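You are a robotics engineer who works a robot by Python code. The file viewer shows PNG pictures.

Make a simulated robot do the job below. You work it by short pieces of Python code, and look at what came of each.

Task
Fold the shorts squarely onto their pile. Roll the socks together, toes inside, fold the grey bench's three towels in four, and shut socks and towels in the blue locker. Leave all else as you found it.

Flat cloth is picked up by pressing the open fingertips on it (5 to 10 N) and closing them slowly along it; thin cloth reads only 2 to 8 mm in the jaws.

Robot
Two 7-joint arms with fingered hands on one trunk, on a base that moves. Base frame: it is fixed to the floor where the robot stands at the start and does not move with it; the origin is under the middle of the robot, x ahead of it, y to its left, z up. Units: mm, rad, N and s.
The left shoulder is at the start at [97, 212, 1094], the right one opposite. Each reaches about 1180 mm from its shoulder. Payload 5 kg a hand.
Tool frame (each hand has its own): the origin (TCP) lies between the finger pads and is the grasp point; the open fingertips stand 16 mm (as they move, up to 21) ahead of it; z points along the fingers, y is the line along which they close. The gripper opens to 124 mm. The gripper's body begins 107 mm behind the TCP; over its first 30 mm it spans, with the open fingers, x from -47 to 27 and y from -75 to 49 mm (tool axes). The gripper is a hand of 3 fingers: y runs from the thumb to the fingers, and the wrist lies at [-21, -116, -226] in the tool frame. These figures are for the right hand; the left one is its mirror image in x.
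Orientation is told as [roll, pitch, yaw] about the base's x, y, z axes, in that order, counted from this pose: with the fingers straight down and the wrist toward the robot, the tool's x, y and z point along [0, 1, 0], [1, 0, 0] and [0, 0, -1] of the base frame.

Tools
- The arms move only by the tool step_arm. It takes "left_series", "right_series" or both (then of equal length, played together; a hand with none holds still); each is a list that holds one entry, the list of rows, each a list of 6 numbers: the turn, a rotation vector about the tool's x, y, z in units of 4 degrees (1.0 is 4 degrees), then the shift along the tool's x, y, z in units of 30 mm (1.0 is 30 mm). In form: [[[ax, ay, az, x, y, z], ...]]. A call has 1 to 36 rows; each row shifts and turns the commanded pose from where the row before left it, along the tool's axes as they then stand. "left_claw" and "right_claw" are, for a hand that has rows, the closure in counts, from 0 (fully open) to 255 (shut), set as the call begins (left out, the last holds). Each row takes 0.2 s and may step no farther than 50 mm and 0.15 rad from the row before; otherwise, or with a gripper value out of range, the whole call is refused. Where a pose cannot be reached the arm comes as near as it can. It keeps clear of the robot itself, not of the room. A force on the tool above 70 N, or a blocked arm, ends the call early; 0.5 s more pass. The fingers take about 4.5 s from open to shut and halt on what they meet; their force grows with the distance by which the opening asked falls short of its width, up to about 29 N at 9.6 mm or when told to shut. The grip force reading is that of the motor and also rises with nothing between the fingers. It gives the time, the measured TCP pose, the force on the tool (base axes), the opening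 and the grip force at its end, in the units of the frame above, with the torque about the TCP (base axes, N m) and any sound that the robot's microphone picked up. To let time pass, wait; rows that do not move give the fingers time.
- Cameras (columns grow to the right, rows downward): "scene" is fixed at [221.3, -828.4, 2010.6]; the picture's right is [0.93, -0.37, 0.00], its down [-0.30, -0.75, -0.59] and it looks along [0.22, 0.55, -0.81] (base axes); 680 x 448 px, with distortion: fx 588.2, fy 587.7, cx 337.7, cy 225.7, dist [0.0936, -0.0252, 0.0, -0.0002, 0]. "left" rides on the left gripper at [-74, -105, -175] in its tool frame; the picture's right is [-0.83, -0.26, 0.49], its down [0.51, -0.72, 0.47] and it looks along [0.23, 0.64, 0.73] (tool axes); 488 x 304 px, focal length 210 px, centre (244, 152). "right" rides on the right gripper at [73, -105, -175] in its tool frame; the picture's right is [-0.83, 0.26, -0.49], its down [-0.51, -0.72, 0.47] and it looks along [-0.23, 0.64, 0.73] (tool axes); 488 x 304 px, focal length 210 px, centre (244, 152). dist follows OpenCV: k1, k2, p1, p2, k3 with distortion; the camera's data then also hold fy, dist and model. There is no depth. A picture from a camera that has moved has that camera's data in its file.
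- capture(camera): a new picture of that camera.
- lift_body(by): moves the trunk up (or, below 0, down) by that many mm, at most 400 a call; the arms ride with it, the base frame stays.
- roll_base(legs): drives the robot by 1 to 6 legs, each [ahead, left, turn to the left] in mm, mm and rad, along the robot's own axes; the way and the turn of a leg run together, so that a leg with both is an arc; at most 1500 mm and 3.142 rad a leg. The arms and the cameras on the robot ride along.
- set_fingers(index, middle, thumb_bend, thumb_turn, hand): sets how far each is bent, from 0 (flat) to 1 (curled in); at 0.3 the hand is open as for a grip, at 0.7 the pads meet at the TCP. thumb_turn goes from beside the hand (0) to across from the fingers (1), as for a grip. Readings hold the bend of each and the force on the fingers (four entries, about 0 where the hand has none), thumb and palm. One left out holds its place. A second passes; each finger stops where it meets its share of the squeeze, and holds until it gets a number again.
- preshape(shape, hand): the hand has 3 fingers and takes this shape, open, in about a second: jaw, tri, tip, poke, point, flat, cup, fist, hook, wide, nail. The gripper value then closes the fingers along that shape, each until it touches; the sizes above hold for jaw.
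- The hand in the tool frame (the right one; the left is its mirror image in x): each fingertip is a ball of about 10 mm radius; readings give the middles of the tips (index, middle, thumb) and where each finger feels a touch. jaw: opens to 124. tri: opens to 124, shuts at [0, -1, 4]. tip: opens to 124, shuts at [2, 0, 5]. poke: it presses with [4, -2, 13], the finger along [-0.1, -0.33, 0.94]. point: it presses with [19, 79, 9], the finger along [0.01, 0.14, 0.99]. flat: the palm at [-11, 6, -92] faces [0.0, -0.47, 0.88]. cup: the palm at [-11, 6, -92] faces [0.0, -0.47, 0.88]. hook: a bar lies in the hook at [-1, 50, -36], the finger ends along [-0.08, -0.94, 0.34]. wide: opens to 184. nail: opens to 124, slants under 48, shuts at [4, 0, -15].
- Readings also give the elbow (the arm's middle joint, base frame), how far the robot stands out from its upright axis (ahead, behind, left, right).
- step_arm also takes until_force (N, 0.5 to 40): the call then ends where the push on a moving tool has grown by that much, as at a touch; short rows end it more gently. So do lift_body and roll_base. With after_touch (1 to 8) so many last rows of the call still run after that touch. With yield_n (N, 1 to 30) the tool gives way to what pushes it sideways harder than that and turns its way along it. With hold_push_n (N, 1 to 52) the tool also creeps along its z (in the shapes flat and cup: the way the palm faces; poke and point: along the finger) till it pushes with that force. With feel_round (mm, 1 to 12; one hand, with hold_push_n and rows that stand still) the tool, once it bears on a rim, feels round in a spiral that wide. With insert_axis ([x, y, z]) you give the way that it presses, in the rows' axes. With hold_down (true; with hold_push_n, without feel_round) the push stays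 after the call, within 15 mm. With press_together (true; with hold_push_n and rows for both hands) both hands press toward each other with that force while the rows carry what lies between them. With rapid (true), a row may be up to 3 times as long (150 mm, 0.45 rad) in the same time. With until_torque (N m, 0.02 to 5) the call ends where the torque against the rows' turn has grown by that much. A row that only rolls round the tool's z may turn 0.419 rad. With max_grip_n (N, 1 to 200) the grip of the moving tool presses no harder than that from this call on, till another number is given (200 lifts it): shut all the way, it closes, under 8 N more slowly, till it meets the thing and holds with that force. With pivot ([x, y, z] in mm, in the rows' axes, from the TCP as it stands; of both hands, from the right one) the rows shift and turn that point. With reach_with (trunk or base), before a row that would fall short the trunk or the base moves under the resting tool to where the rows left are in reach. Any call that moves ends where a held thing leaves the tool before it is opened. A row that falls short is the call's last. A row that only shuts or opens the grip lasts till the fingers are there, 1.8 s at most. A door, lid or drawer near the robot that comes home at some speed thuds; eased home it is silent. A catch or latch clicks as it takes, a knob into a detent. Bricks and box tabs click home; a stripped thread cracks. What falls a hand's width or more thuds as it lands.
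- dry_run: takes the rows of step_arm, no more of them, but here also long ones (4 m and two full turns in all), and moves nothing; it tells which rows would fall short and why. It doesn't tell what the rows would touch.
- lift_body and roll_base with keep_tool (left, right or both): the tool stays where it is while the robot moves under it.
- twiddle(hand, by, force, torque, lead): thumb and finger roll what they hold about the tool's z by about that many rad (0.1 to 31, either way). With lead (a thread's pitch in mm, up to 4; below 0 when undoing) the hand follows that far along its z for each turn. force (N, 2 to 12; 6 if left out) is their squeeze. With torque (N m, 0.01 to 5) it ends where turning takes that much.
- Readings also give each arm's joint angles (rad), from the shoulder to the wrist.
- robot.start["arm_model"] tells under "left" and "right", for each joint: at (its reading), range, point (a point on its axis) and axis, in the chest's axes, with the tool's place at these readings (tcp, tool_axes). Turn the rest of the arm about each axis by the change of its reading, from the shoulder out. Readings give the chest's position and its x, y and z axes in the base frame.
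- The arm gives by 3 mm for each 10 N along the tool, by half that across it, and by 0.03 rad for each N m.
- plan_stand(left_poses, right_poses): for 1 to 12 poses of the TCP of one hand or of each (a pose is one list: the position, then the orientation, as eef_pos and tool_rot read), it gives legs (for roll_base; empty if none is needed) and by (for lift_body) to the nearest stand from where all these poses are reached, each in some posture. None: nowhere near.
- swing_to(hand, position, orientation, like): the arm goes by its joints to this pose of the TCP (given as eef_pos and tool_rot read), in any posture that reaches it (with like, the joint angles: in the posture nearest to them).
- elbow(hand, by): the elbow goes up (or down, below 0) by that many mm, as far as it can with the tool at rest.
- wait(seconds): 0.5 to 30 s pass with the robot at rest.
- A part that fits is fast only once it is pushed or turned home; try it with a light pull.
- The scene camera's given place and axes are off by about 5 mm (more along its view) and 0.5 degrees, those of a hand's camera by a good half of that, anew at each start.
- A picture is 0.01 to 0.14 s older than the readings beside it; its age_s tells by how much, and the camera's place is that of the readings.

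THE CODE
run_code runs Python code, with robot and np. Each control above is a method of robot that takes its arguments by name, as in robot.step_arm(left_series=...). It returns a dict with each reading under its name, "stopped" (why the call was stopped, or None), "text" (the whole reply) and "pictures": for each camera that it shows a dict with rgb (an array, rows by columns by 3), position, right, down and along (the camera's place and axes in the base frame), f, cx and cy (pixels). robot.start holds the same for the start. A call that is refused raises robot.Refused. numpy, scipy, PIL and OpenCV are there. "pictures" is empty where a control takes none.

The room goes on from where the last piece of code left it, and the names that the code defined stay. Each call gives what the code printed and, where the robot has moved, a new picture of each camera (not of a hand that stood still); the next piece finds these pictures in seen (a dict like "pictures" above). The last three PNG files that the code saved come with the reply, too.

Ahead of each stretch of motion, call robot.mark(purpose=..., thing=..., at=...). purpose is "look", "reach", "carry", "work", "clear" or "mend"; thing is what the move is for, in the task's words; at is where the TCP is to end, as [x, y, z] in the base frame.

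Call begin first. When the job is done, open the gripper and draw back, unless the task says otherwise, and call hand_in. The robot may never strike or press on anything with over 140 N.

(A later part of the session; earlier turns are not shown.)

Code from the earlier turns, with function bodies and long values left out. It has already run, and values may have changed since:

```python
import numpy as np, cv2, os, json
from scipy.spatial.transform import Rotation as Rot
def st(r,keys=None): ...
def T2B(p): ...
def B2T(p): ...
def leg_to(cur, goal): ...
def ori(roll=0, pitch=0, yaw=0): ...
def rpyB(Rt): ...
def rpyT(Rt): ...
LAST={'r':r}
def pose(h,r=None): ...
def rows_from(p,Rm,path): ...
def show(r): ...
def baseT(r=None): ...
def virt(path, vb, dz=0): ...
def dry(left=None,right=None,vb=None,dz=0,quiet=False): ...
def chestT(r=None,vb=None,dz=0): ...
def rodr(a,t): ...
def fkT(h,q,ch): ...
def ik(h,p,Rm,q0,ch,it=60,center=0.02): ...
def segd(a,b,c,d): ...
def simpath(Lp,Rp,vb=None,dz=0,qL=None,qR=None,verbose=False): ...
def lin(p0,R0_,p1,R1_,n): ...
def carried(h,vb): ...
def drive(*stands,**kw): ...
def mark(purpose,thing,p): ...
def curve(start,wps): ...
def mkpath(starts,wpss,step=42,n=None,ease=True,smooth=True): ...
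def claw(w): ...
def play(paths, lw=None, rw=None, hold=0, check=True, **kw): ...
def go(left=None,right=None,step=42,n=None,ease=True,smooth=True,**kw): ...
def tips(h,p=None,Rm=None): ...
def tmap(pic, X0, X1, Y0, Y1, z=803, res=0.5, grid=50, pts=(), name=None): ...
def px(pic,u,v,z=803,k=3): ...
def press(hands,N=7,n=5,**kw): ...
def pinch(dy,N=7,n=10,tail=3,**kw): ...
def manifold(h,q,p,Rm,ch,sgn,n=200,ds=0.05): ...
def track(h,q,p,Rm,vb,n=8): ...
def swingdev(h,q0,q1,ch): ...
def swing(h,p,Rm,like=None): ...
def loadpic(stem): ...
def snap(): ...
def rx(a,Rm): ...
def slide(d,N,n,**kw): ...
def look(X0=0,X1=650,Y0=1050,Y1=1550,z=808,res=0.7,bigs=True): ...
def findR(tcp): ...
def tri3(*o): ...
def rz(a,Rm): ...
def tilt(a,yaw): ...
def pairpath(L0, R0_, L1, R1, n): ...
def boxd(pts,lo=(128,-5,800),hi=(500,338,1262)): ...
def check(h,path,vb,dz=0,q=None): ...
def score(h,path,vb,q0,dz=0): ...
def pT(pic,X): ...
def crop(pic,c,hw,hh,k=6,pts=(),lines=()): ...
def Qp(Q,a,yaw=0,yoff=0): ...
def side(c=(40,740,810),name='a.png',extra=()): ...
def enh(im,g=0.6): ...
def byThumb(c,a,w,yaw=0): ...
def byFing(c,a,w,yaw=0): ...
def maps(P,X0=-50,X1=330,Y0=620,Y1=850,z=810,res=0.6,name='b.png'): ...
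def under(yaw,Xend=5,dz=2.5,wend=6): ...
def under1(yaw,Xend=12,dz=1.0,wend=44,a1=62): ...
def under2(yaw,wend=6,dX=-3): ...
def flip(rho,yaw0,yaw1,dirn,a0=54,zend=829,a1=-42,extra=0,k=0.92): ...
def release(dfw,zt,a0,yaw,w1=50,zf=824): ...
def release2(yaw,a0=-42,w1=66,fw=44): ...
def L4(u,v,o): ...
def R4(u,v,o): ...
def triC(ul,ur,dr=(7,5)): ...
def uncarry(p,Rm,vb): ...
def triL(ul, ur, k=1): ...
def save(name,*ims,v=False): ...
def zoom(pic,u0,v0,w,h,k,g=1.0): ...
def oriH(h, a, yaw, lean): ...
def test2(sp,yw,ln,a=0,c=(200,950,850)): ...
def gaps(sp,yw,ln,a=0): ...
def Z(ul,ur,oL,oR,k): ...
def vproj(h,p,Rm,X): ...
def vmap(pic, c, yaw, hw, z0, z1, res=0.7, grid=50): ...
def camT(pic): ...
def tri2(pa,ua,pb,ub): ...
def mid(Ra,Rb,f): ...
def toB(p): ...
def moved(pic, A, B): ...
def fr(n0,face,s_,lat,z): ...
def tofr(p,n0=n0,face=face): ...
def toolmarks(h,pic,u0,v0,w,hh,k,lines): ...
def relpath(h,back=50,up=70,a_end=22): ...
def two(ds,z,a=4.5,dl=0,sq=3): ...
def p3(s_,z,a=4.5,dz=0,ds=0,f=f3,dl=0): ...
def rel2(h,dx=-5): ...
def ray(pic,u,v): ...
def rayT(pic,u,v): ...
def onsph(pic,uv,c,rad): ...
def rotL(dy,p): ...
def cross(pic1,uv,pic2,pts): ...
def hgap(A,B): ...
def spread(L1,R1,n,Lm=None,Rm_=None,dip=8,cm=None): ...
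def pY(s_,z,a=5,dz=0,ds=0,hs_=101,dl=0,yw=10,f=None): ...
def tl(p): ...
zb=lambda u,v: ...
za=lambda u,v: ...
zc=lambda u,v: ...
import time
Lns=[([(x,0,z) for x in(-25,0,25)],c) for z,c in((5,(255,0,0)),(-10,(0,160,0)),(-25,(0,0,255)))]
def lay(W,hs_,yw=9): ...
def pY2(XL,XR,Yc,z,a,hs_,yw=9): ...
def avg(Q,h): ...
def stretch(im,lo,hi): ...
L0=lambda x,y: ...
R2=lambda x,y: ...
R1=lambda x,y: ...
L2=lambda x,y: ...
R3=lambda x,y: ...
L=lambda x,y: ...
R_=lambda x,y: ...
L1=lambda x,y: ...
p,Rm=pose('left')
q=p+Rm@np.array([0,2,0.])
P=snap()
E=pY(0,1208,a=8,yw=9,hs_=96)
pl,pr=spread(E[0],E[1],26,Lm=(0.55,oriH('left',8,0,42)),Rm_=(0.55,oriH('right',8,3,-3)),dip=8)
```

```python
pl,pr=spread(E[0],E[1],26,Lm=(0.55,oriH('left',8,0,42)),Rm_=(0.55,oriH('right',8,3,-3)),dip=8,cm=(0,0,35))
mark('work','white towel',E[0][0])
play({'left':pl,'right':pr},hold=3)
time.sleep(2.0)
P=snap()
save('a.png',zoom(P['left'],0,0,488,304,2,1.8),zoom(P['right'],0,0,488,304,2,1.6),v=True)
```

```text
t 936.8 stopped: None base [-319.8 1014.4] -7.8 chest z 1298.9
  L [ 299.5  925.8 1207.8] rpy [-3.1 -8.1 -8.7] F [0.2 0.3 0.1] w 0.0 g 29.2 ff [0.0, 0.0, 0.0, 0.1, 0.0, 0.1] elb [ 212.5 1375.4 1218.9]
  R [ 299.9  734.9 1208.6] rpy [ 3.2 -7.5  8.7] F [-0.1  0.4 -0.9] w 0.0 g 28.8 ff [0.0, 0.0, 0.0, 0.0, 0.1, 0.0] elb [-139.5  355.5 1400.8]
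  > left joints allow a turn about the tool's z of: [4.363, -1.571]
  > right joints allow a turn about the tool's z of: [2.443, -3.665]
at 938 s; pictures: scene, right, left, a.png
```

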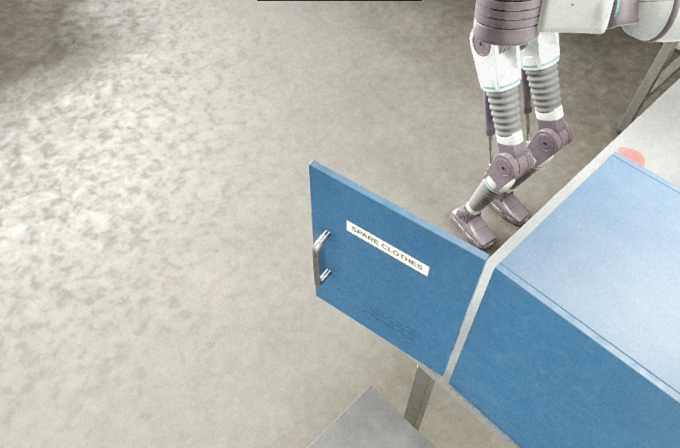

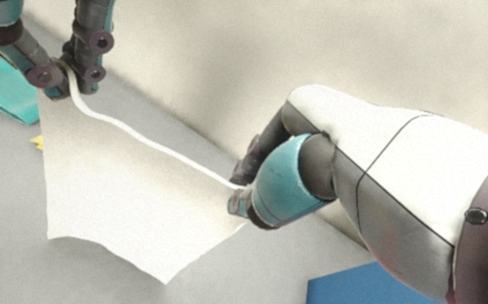

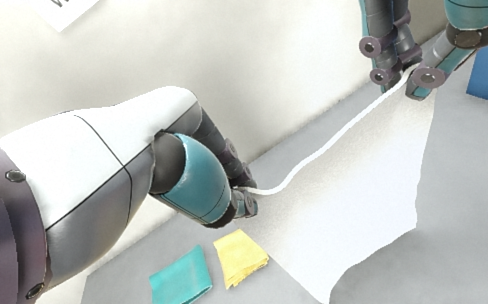

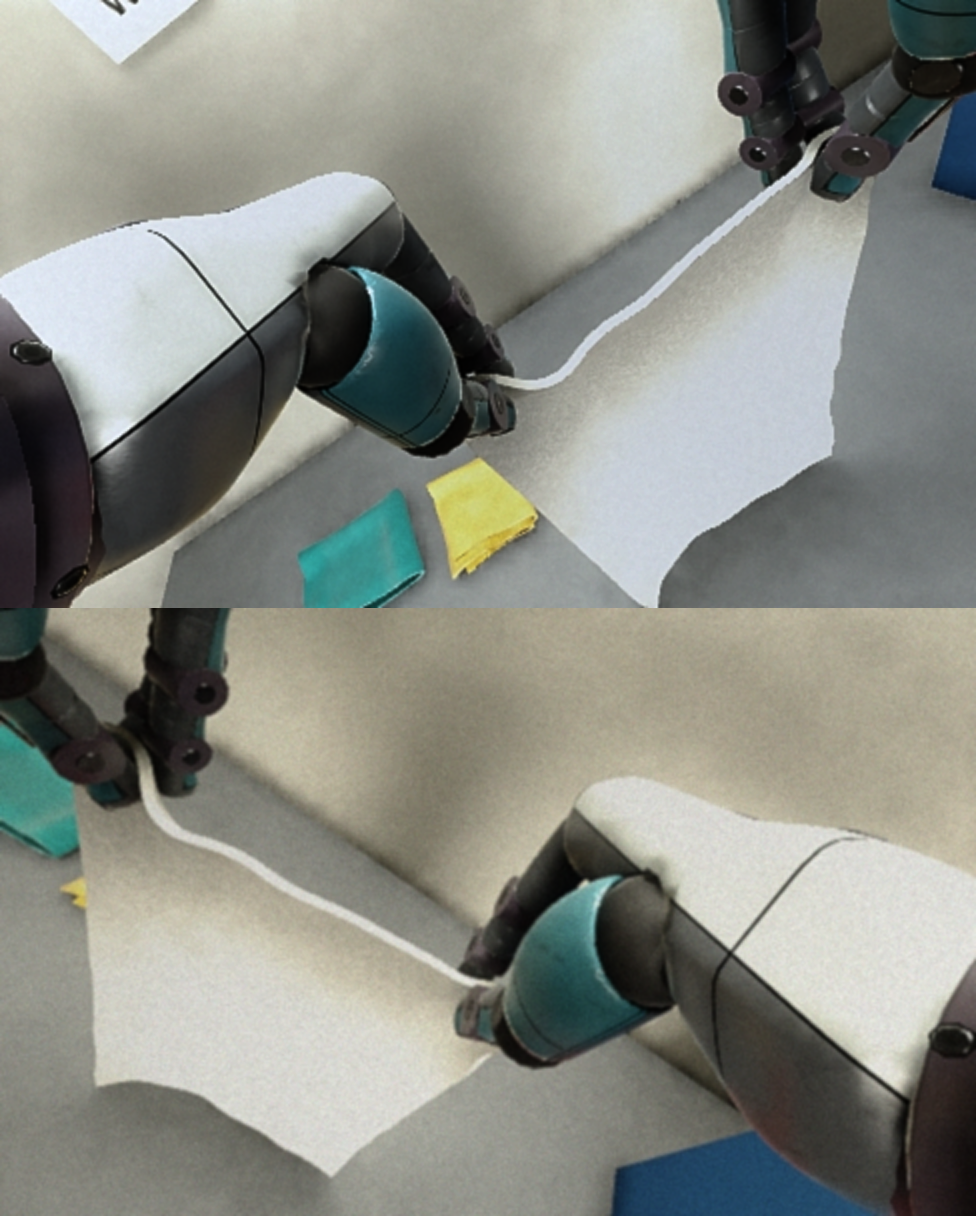

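```python
print(tri2(P['left'],(416,227.3),P['right'],(166.3,284.5)),tri2(P['left'],(328,309),P['right'],(48.3,239)))
for z in (830,850): print(z,px(P['left'],416,227.3,z,1),px(P['right'],166.3,284.5,z,1),px(P['right'],48.3,239,z,1))
W=[(12,1182,8),(45,1150,6),(110,1100,3),(190,1020,0),(265,925,0)]
Wb=[(225,897,10),(140,868,23),(55,859,34)]
l1,r1=lay(W,100); l2,r2=lay(Wb,100)
p1=mkpath([pose('left'),pose('right')],[l1,r1],step=23)
p2=mkpath([l1[-1],r1[-1]],[l2,r2],step=20)
print(len(p1[0]),len(p2[0]))
print(dry(left=l1+l2,right=r1+r2))
check('left',l1[-2:]+l2,baseT(),q=LAST['r']['left_joint angles']);check('right',r1[-3:]+r2,baseT(),q=LAST['r']['right_joint angles'])
```

```text
(array([287.1, 716.5, 832.4]), [1.2, 1.2]) (array([249.5, 957.9, 832.3]), [0.6, 0.6])
830 [288.9 715.7 830. ] [286.5 716.2 830. ] [249.2 958.6 830. ]
850 [284.2 721.9 850. ] [282.  718.5 850. ] [246.1 951.9 850. ]
20 14
every row is in reach
every row is in reach
   l [ 490.  930. 1020.] [1.64, 0.55, -1.24, 1.71, 0.78, -1.4, 1.08] err 0 0.0 elb [ 200.8 1378.6 1168.4] locker 643
   l [565. 930. 925.] [1.57, 0.47, -1.27, 1.43, 0.73, -1.19, 0.98] err 0 0.0 elb [ 201.7 1343.5 1134.7] locker 643
   l [525. 930. 897.] [1.46, 0.54, -1.29, 1.63, 0.44, -1.16, 1.17] err 0 0.0 elb [ 173.8 1378.3 1096.4] locker 647
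   l [440. 930. 868.] [1.25, 0.6, -1.28, 1.89, -0.01, -1.23, 1.37] err 0 0.0 elb [ 118.1 1412.1 1030.3] locker 652
   l [355. 930. 859.] [1.01, 0.61, -1.24, 2.06, -0.41, -1.3, 1.43] err 0 0.0 elb [  48.4 1425.3  964.3] locker 654
   r [ 410.  730. 1100.] [2.04, 0.96, -1.61, 1.9, 1.19, -1.01, 0.79] err 0 0.0 elb [ -44.5  386.3 1313.1] locker 159
   r [ 490.  730. 1020.] [1.84, 0.81, -1.5, 1.63, 1.17, -0.99, 0.64] err 0 0.0 elb [  14.6  429.9 1250.7] locker 140
   r [565. 730. 925.] [1.68, 0.65, -1.41, 1.33, 1.12, -0.89, 0.48] err 0 0.0 elb [  58.5  486.5 1185.9] locker 164
   r [525. 730. 897.] [1.53, 0.77, -1.35, 1.55, 0.82, -0.76, 0.7] err 0 0.0 elb [   1.8  446.5 1145.5] locker 159
   r [440. 730. 868.] [1.24, 0.92, -1.2, 1.83, 0.3, -0.65, 1.05] err 0 0.0 elb [ -97.8  406.  1092. ] locker 191
   r [355. 730. 859.] [0.86, 1.01, -0.97, 2.03, -0.2, -0.6, 1.33] err 0 0.0 elb [-199.4  392.  1051.1] locker 249
at 938 s; pictures: scene
```

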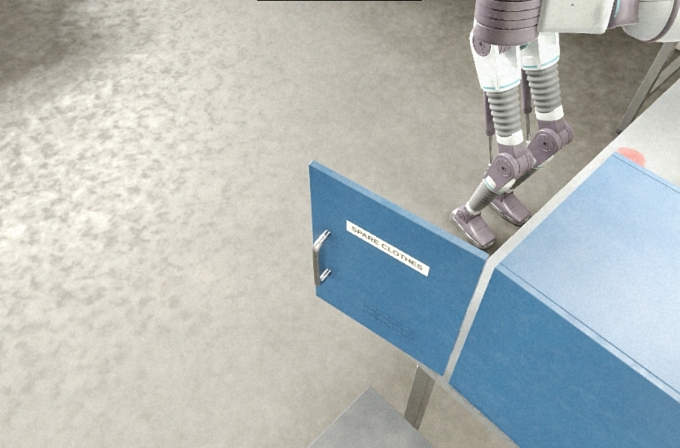

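```python
mark('work','white towel',l2[-1][0])
play({'left':p1[0]+p2[0],'right':p1[1]+p2[1]},hold=1)
P=snap()
save('a.png',zoom(P['left'],100,60,388,244,3,1.8),zoom(P['right'],0,60,388,244,3,1.6),v=True)
save('b.png',enh(tmap(P['left'],220,540,660,1020,z=804,res=0.6),1.8),enh(tmap(P['right'],220,540,660,1020,z=804,res=0.6),1.6))
```

```text
t 945.3 stopped: None base [-319.9 1014.3] -7.8 chest z 1299.5
  L [354.5 929.7 859.7] rpy [ -3.6 -34.   -7.3] F [ 0.8 -3.   0.1] w 0.0 g 29.1 ff [0.0, 0.0, 0.1, 0.0, 0.0, 0.1] elb [  76.7 1431.6  995.9]
  R [355.5 730.8 858.8] rpy [  3.9 -34.1   7. ] F [-0.1  3.5 -0.1] w 0.0 g 29.1 ff [0.0, 0.1, 0.1, 0.0, 0.0, 0.0] elb [-144.2  367.3 1137. ]
  > left joints allow a turn about the tool's z of: [1.92, -2.269]
  > right joints allow a turn about the tool's z of: [2.443, -5.236]
at 946 s; pictures: scene, right, left, a.png, b.png
```

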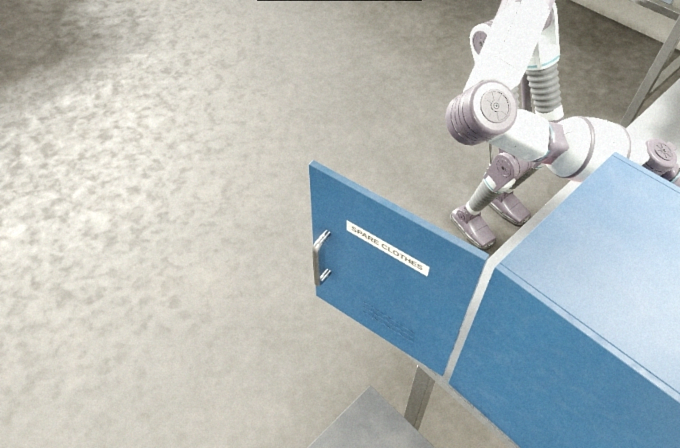

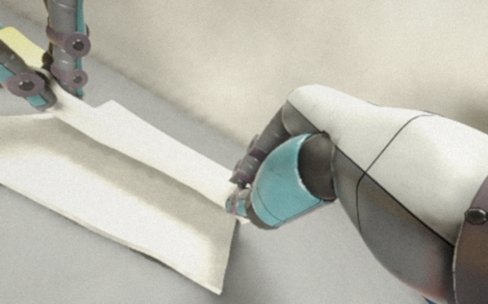

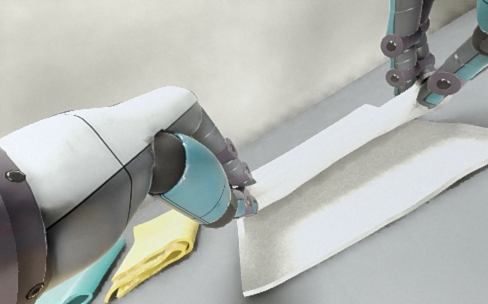

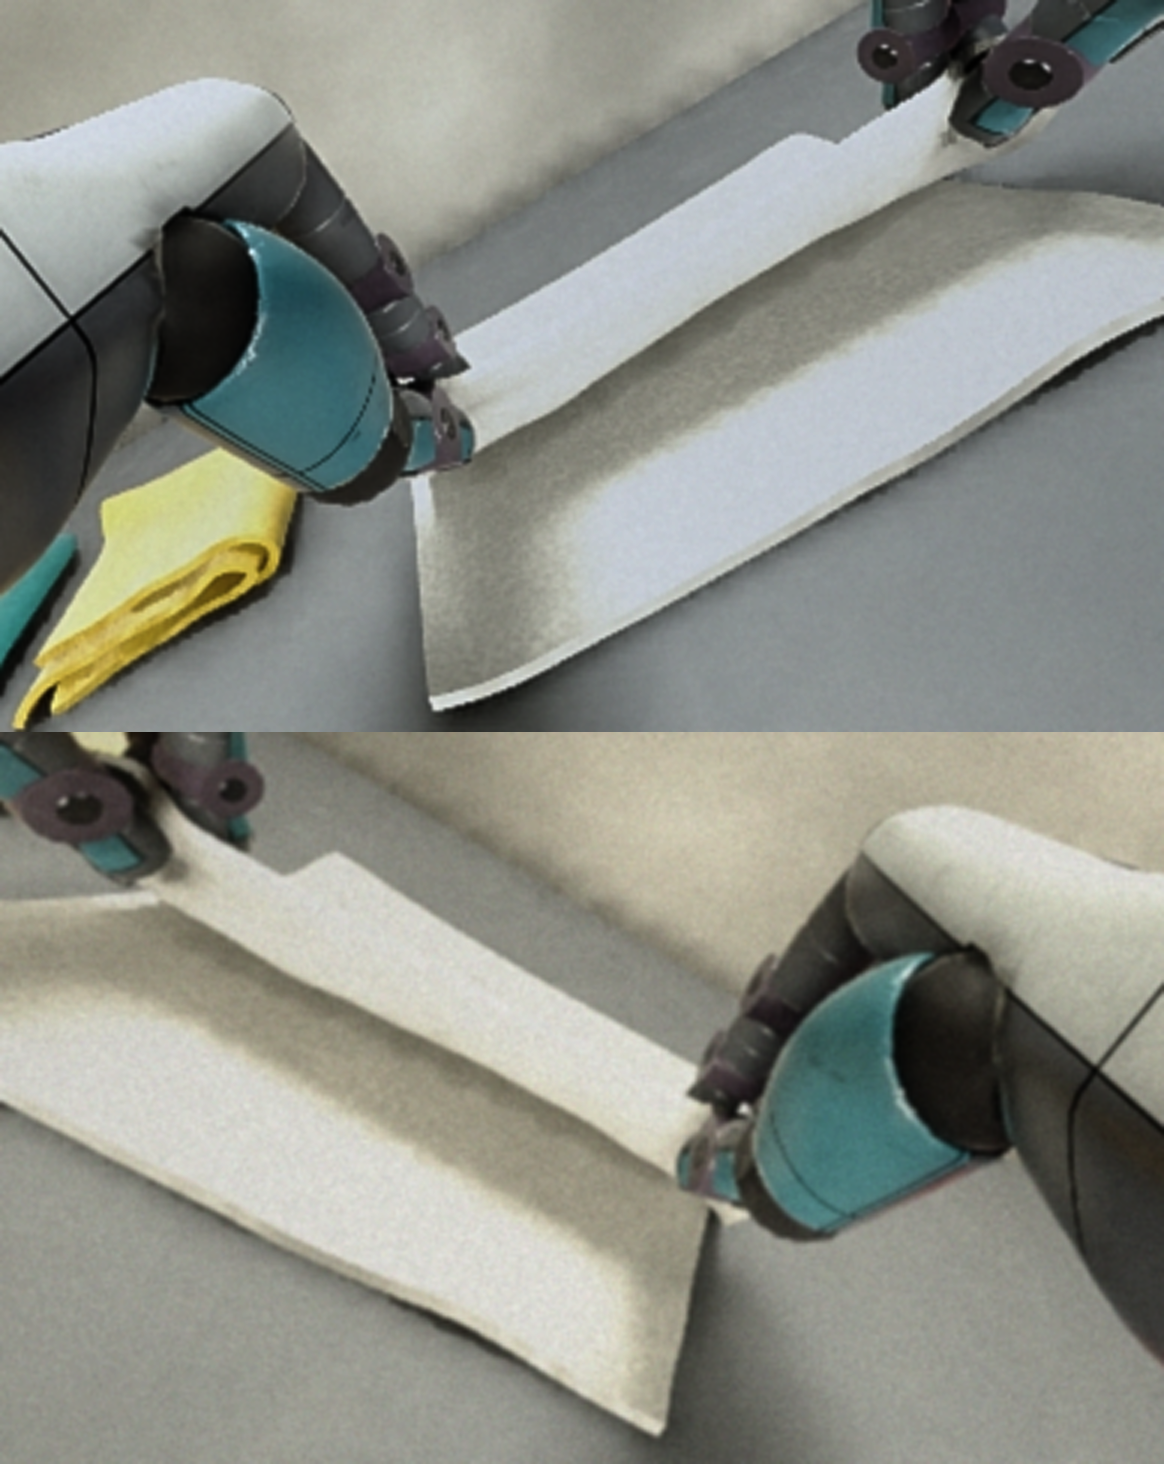

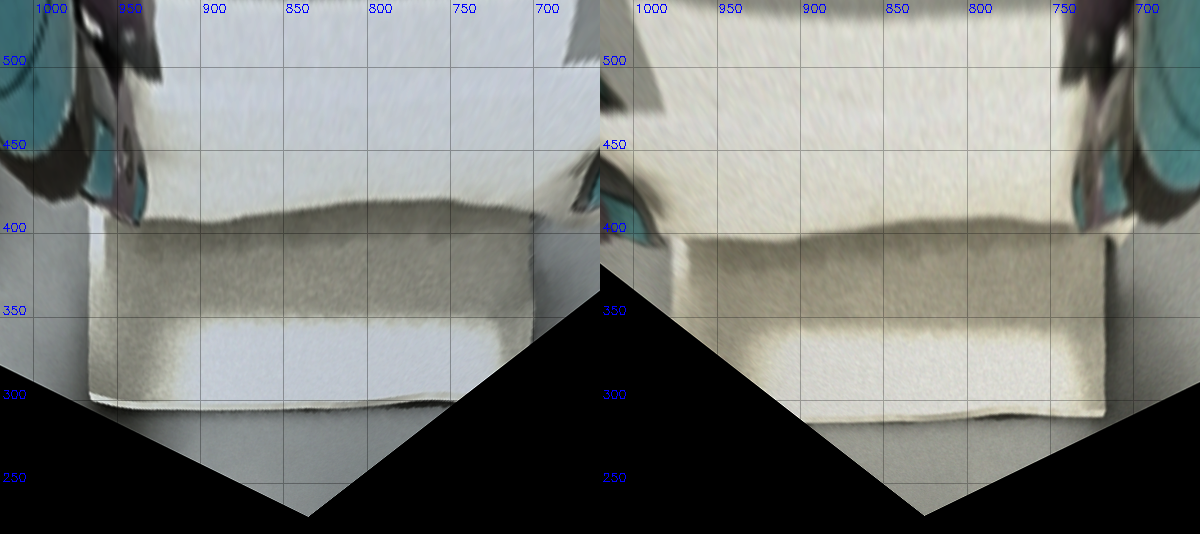

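```python
A=pY2(337,333,834,847,38,99);B=pY2(319,314,837,833,40,98.5)
mark('work','white towel',B[0][0])
go(left=[A[0],B[0]],right=[A[1],B[1]],n=7,hold=2)
P=snap()
save('a.png',zoom(P['left'],100,60,388,224,3,1.8),zoom(P['right'],0,60,388,224,3,1.6),v=True)
save('b.png',enh(tmap(P['left'],220,540,660,1020,z=804,res=0.6),1.8),enh(tmap(P['right'],220,540,660,1020,z=804,res=0.6),1.6))
```

```text
t 949.3 stopped: None base [-319.9 1014.3] -7.8 chest z 1298.8
  L [319.3 935.7 832.5] rpy [ -4.1 -40.   -7.4] F [ 0.6 -2.  -0.2] w 0.0 g 28.8 ff [0.0, 0.0, 0.0, 0.0, 0.0, 0.1] elb [  51.4 1441.1  977.1]
  R [314.7 737.8 833.2] rpy [  3.5 -40.    5. ] F [ 0.4  2.4 -0.3] w 0.0 g 29.3 ff [0.0, 0.1, 0.0, 0.0, 0.0, 0.0] elb [-173.8  369.6 1106.9]
  > left joints allow a turn about the tool's z of: [2.094, -2.618]
  > right joints allow a turn about the tool's z of: [2.443, -5.061]
at 950 s; pictures: scene, right, left, a.png, b.png
```

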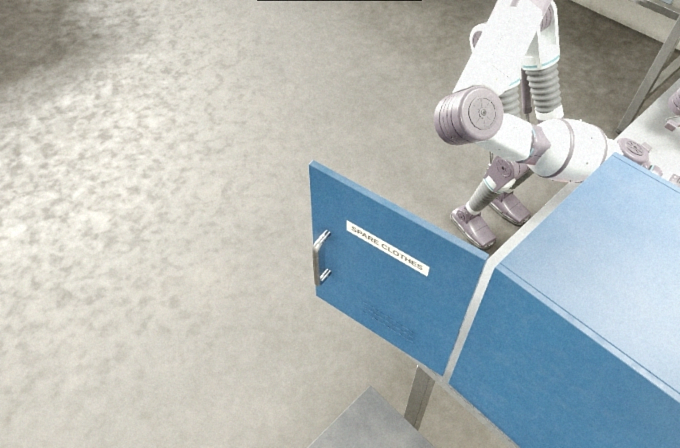

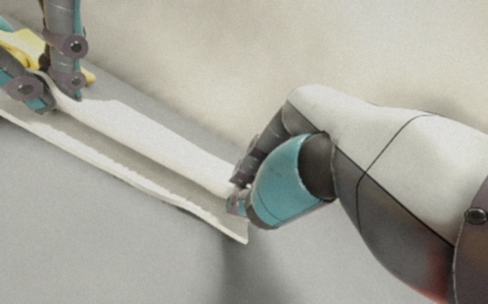

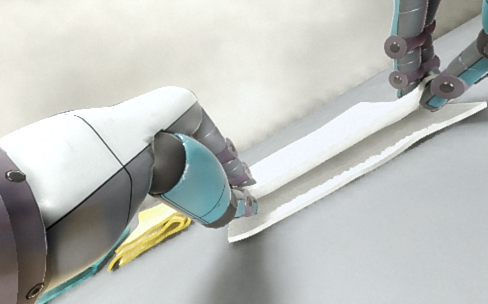

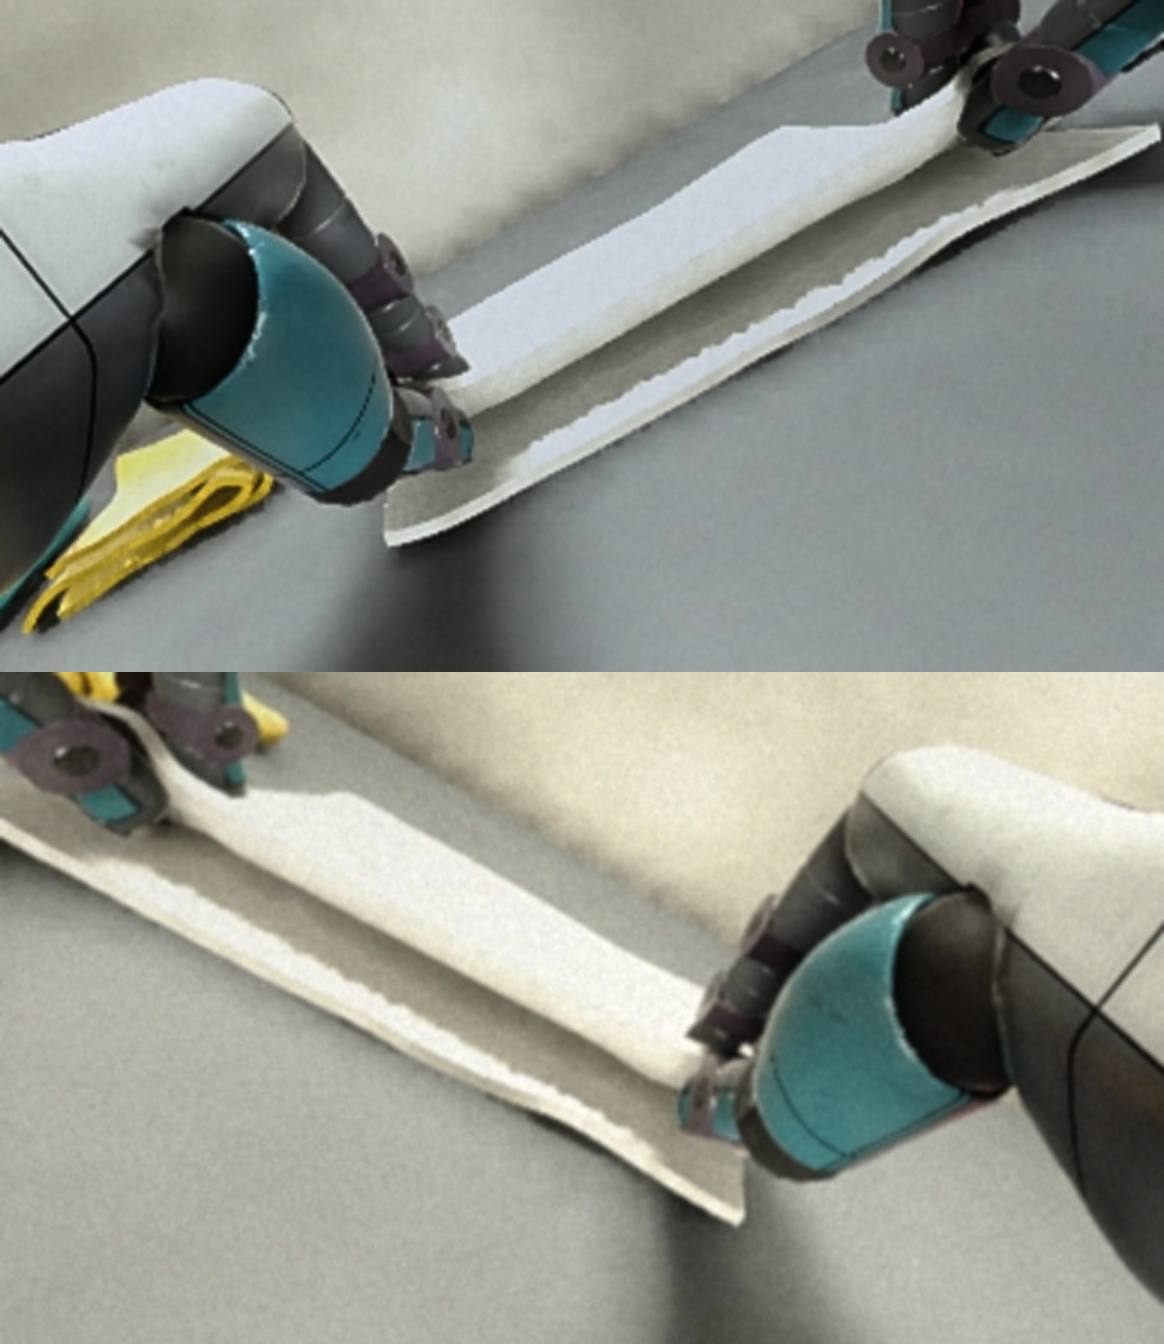

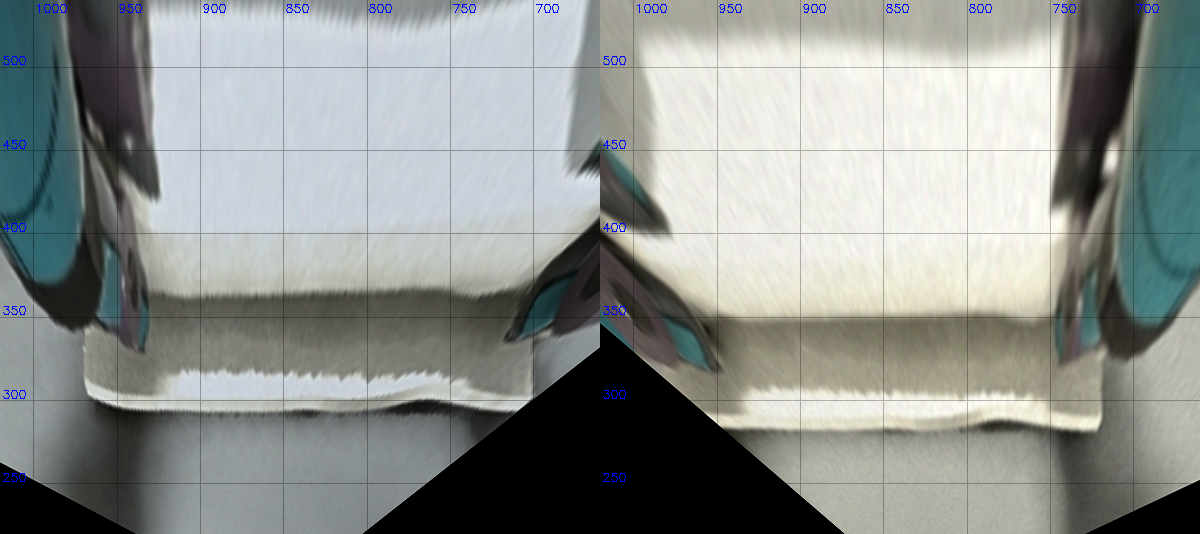

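```python
pr_,Rr=pose('right');pl_,Rl=pose('left')
go(right=[(pr_+[-7,1,-1],Rr)],left=[(pl_+[-3,0,-1],Rl)],n=2)
rl,rr=relpath('left'),relpath('right')
mark('clear','white towel',rl[-1][0])
play({'left':rl,'right':rr},lw=36,rw=36,hold=1)
Q=[snap() for _ in range(2)]
P={h:avg(Q,h) for h in('left','right')}
save('a.png',zoom(P['left'],100,80,388,224,3,1.8),zoom(P['right'],0,80,388,224,3,1.6),v=True)
save('b.png',enh(tmap(P['left'],220,540,660,1020,z=807,res=0.6),1.8),enh(tmap(P['right'],220,540,660,1020,z=807,res=0.6),1.6))
```

```text
t 951.2 stopped: None base [-319.9 1014.3] -7.8 chest z 1298.7
  L [317.4 936.  831.6] rpy [ -4.1 -39.9  -7.4] F [ 0.8 -2.  -0.2] w 0.0 g 28.8 ff [0.1, 0.0, 0.0, 0.0, 0.0, 0.0] elb [  50.5 1441.5  976.9]
  R [307.6 738.  832.3] rpy [  3.5 -39.9   5. ] F [ 0.2  2.6 -0.3] w 0.0 g 29.3 ff [0.1, 0.0, 0.0, 0.0, 0.1, 0.0] elb [-177.6  368.2 1108.2]
  > left joints allow a turn about the tool's z of: [2.094, -2.618]
  > right joints allow a turn about the tool's z of: [2.443, -5.061]
t 955.8 stopped: None base [-320.  1014.4] -7.8 chest z 1298.6
  L [275.6 945.5 941.4] rpy [  0.2 -22.  -14.1] F [ 0.2  0.2 -0.5] w 36.8 g 0.1 ff [0.0, 0.1, 0.0, 0.1, 0.0, 0.1] elb [  97.1 1449.2 1033.1]
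  R [265.6 729.8 942.7] rpy [ -0.1 -22.2  10.4] F [-0.1  0.3 -0.8] w 36.2 g 0.0 ff [0.0, 0.0, 0.0, 0.1, 0.0, 0.0] elb [-186.5  335.8 1208. ]
  > left joints allow a turn about the tool's z of: [5.411, -1.571]
  > right joints allow a turn about the tool's z of: [1.92, -0.698]
at 956 s; pictures: scene, right, left, a.png, b.png
```

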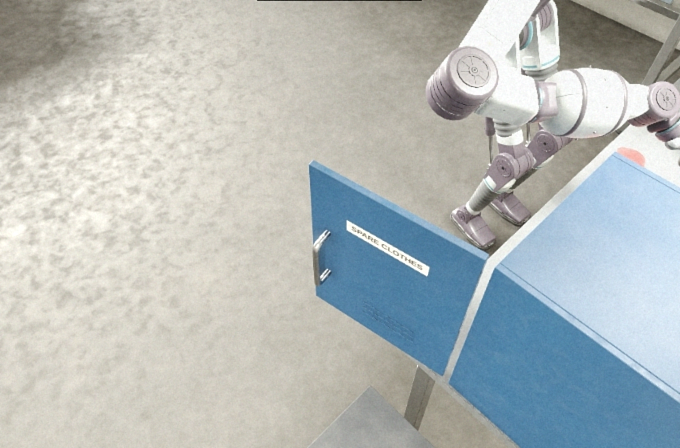

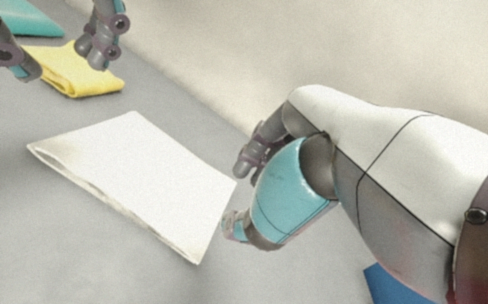

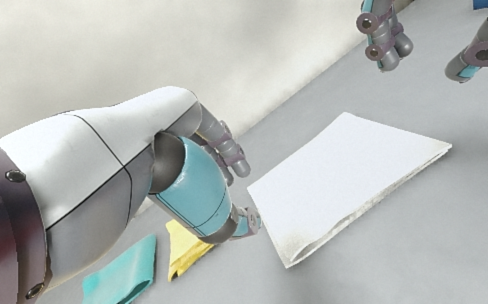

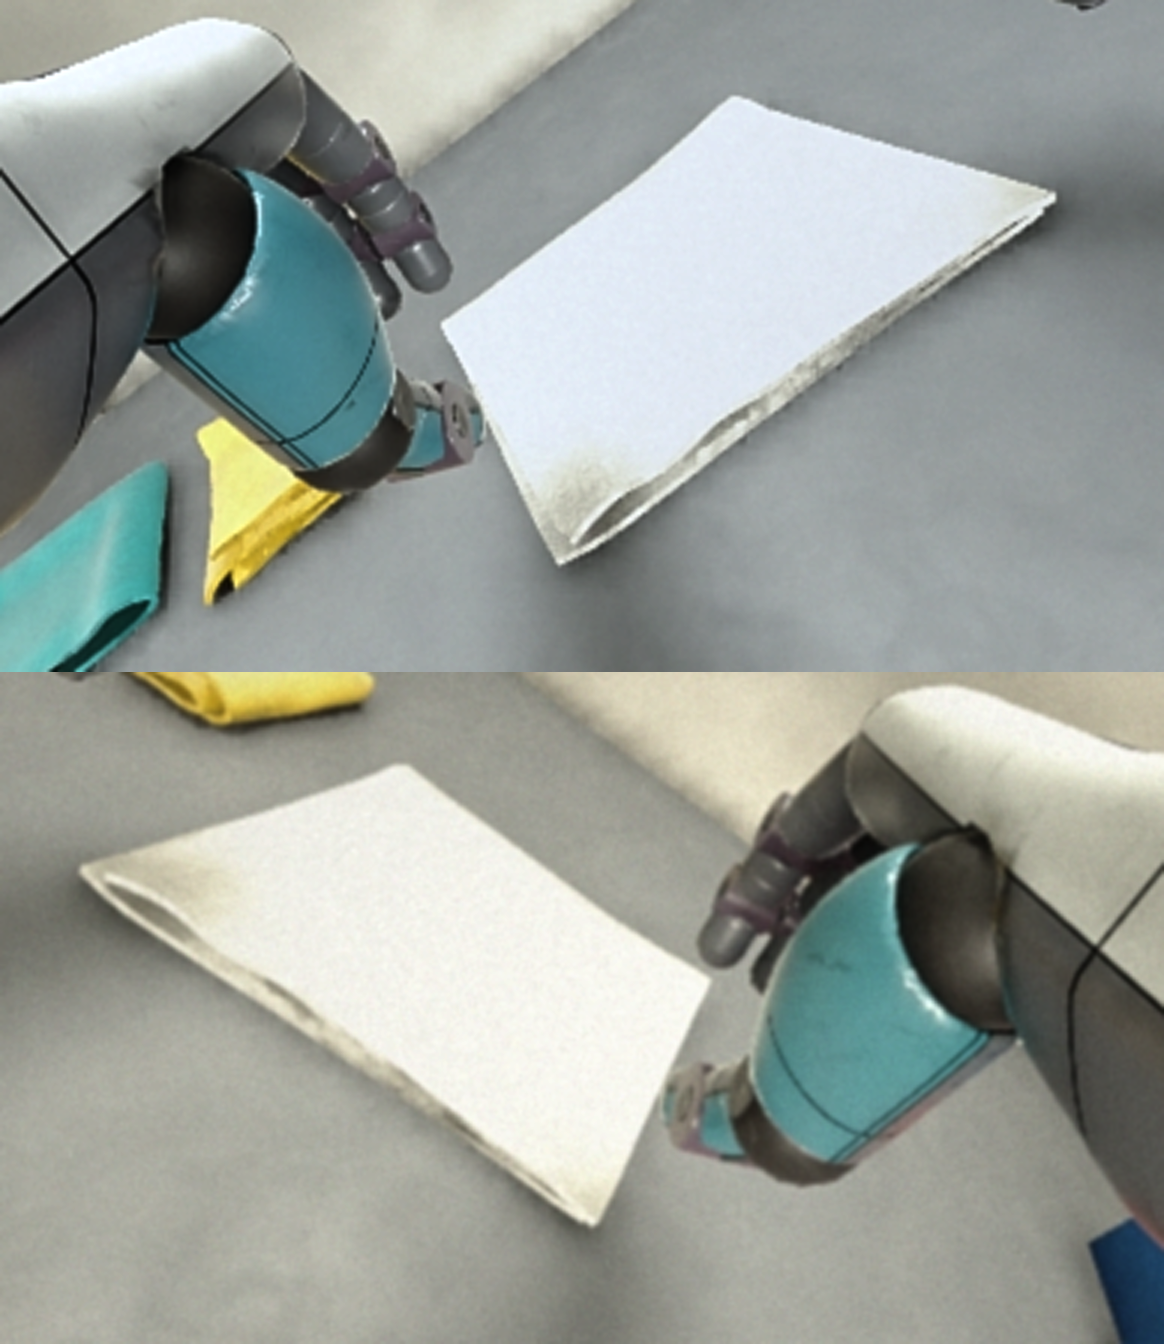

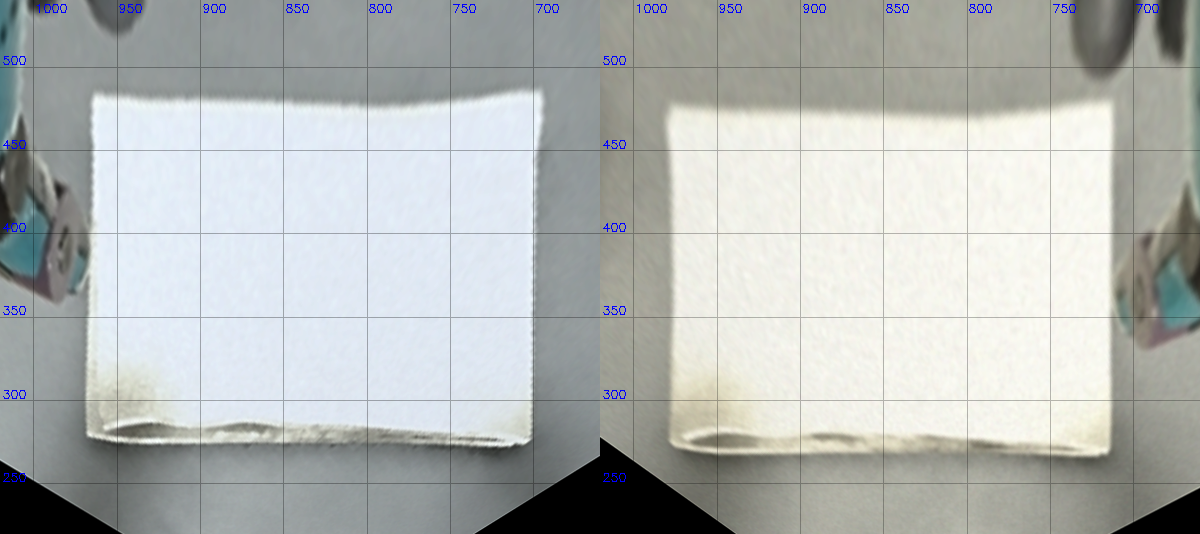

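```python
Lg=(np.array([369,741,820.]),tilt(0,-90))
Lw=[((320,860,935),tilt(10,-55)),((366,752,882),tilt(0,-88)),(Lg[0]+[0,0,15],Lg[1])]
Rw=[((235,660,975),oriH('right',23,15,5)),((205,610,1000),oriH('right',24,20,8)),((200,600,1005),oriH('right',24,22,8))]
pp=mkpath([pose('left'),pose('right')],[Lw,Rw],step=30)
print(len(pp[0]),[hgap(a,b)[0] for a,b in zip(*pp)])
arc=[((369,765,848),tilt(3,-90)),((369,800,880),tilt(12,-90)),((370,870,882),tilt(28,-90)),((370,913,842),tilt(42,-90))]
print(dry(left=Lw+arc));print(dry(right=Rw))
check('left',Lw+arc,baseT(),q=LAST['r']['left_joint angles']);check('right',Rw,baseT(),q=LAST['r']['right_joint angles'])
```

```text
14 [106, 126, 143, 140, 137, 135, 132, 127, 122, 121, 124, 132, 150, 158]
every row is in reach
every row is in reach
every row is in reach
every row is in reach
   l [320 860 935] [1.48, 0.66, -1.36, 2.02, 0.77, -0.93, 0.61] err 0 0.0 elb [ 157.9 1430.7 1115.4] locker 660
   l [366 752 882] [1.6, 0.33, -1.44, 1.47, 1.44, -0.93, -0.35] err 0 0.0 elb [ 214.3 1277.4 1130.5] locker 531
   l [369. 741. 835.] [1.5, 0.28, -1.38, 1.38, 1.4, -0.95, -0.46] err 0 0.0 elb [ 200.  1255.9 1089.7] locker 519
   l [369 765 848] [1.45, 0.34, -1.3, 1.45, 1.4, -0.96, -0.5] err 0 0.0 elb [ 188.9 1287.1 1075.2] locker 554
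   l [369 800 880] [1.37, 0.45, -1.17, 1.55, 1.48, -0.91, -0.6] err 0 0.0 elb [ 164.9 1341.1 1055. ] locker 622
   l [370 870 882] [1.13, 0.57, -0.92, 1.6, 1.74, -0.85, -0.96] err 0 0.0 elb [  95.1 1406.4  997.8] locker 740
   l [370 913 842] [0.87, 0.48, -0.59, 1.5, 1.92, -0.99, -1.33] err 0 0.0 elb [  17.7 1387.9  920.1] locker 812
   r [235 660 975] [1.44, 1.47, -1.44, 2.3, 0.38, -0.47, 1.15] err 0 0.0 elb [-284.5  318.6 1254.8] locker 233
   r [ 205  610 1000] [1.34, 1.63, -1.32, 2.26, 0.93, -0.22, 0.63] err 0 0.0 elb [-345.4  320.2 1293.2] locker 189
   r [ 200  600 1005] [1.25, 1.65, -1.22, 2.24, 1.25, -0.19, 0.3] err 0 0.0 elb [-352.5  321.2 1302.7] locker 176
at 956 s; pictures: scene
```

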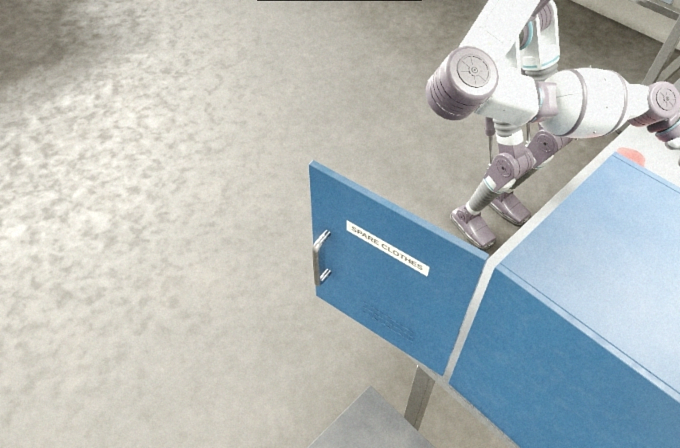

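```python
mark('reach','white towel',Lg[0])
play({'left':pp[0],'right':pp[1]},lw=48,hold=1)
P=snap()
save('b.png',enh(tmap(P['left'],240,520,640,1000,z=809,res=0.6,pts=tips('left')),1.8),enh(tmap(P['right'],240,520,640,1000,z=809,res=0.6,pts=tips('left')),1.6))
print(tips('left'))
```

```text
t 959.2 stopped: None base [-320.  1014.4] -7.8 chest z 1299.1
  L [369.5 741.8 835. ] rpy [  0.1   0.1 -89.9] F [0.4 0.4 0.2] w 47.0 g 0.0 ff [0.0, 0.0, 0.0, 0.0, 0.0, 0.0] elb [ 212.8 1258.5 1123.2]
  R [ 200.4  600.5 1005. ] rpy [  9.  -23.7  18.2] F [-0.2  0.2 -0.6] w 36.2 g 0.2 ff [0.0, 0.0, 0.0, 0.0, 0.0, 0.1] elb [-355.2  321.3 1293.9]
  > left joints allow a turn about the tool's z of: [2.443, -3.316]
  > right joints allow a turn about the tool's z of: [0.0, 0.0]
[[361.1 708.3 829.3]
 [384.6 708.1 830.9]
 [370.2 777.1 830.8]]
at 959 s; pictures: scene, right, left, b.png
```

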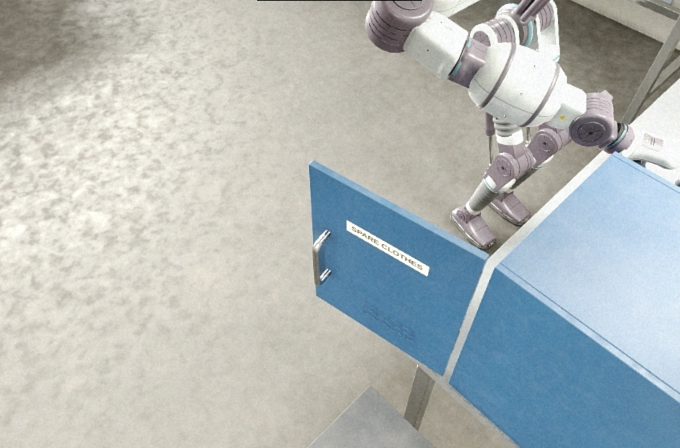

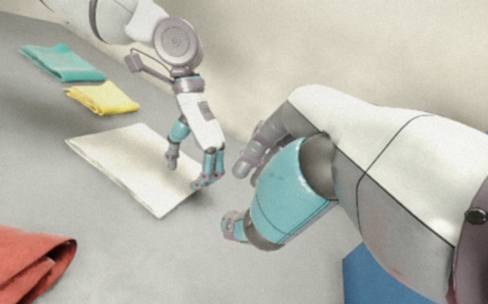

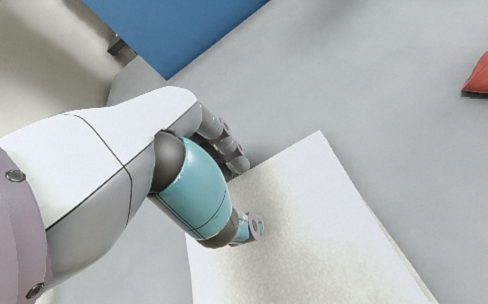

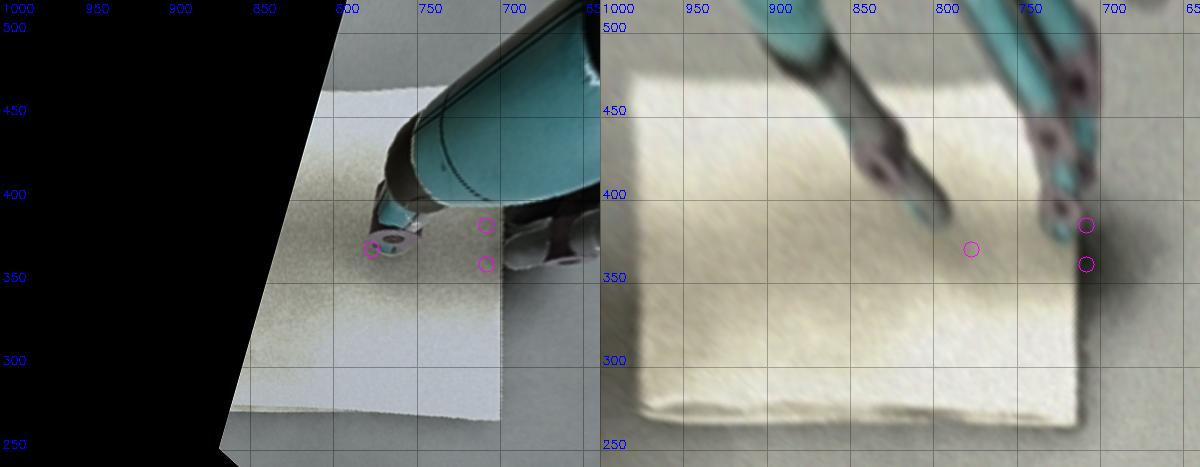

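```python
go(left=[((364,740.5,824),tilt(0,-90))],n=2)
press(['left'],N=8,n=4)
pinch({'left':-18},N=8,n=7,tail=4)
P=snap()
save('a.png',zoom(P['left'],170,90,210,190,4,1.8),zoom(P['right'],60,100,190,150,5,1.6))
```

```text
t 960.0 stopped: None base [-319.9 1014.3] -7.8 chest z 1299.1
  L [364.5 740.6 823.9] rpy [  0.2   0.1 -89.9] F [0.5 0.4 0.1] w 47.0 g 0.2 ff [0.1, 0.0, 0.1, 0.0, 0.0, 0.0] elb [ 210.5 1258.2 1116. ]
  R [ 200.6  600.6 1005.4] rpy [  9.  -23.7  18.2] F [ 0.1  0.2 -0.6] w 36.2 g 0.1 ff [0.0, 0.0, 0.0, 0.1, 0.0, 0.0] elb [-355.2  321.3 1293.9]
  > left joints allow a turn about the tool's z of: [2.443, -3.316]
t 960.9 stopped: None base [-319.9 1014.5] -7.8 chest z 1299.3
  L [364.5 740.2 820.1] rpy [  0.2  -0.1 -89.9] F [0.8 1.5 6.9] w 47.8 g 0.1 ff [0.1, 0.1, 0.0, 0.0, 0.1, 0.0] elb [ 210.5 1257.3 1113.9]
  R [ 199.9  600.8 1005.3] rpy [  8.9 -23.7  18.2] F [-0.1  0.  -0.7] w 36.2 g 0.1 ff [0.0, 0.0, 0.0, 0.1, 0.0, 0.1] elb [-355.2  321.3 1293.9]
  > left joints allow a turn about the tool's z of: [2.443, -3.316]
t 963.7 stopped: None base [-319.8 1014.4] -7.8 chest z 1299.2
  L [364.9 758.1 819.4] rpy [  0.2   0.  -89.8] F [ 1.8 -0.4  7.5] w 3.6 g 28.7 ff [0.0, 0.0, 0.0, 0.0, 0.0, 0.0] elb [ 207.3 1273.9 1112.9]
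  R [ 200.4  600.6 1005.4] rpy [  8.9 -23.7  18.2] F [ 0.2 -0.2 -0.7] w 36.2 g 0.1 ff [0.1, 0.0, 0.1, 0.1, 0.0, 0.0] elb [-355.2  321.3 1293.9]
  > left joints allow a turn about the tool's z of: [2.443, -3.316]
at 965 s; pictures: scene, left, a.png
```

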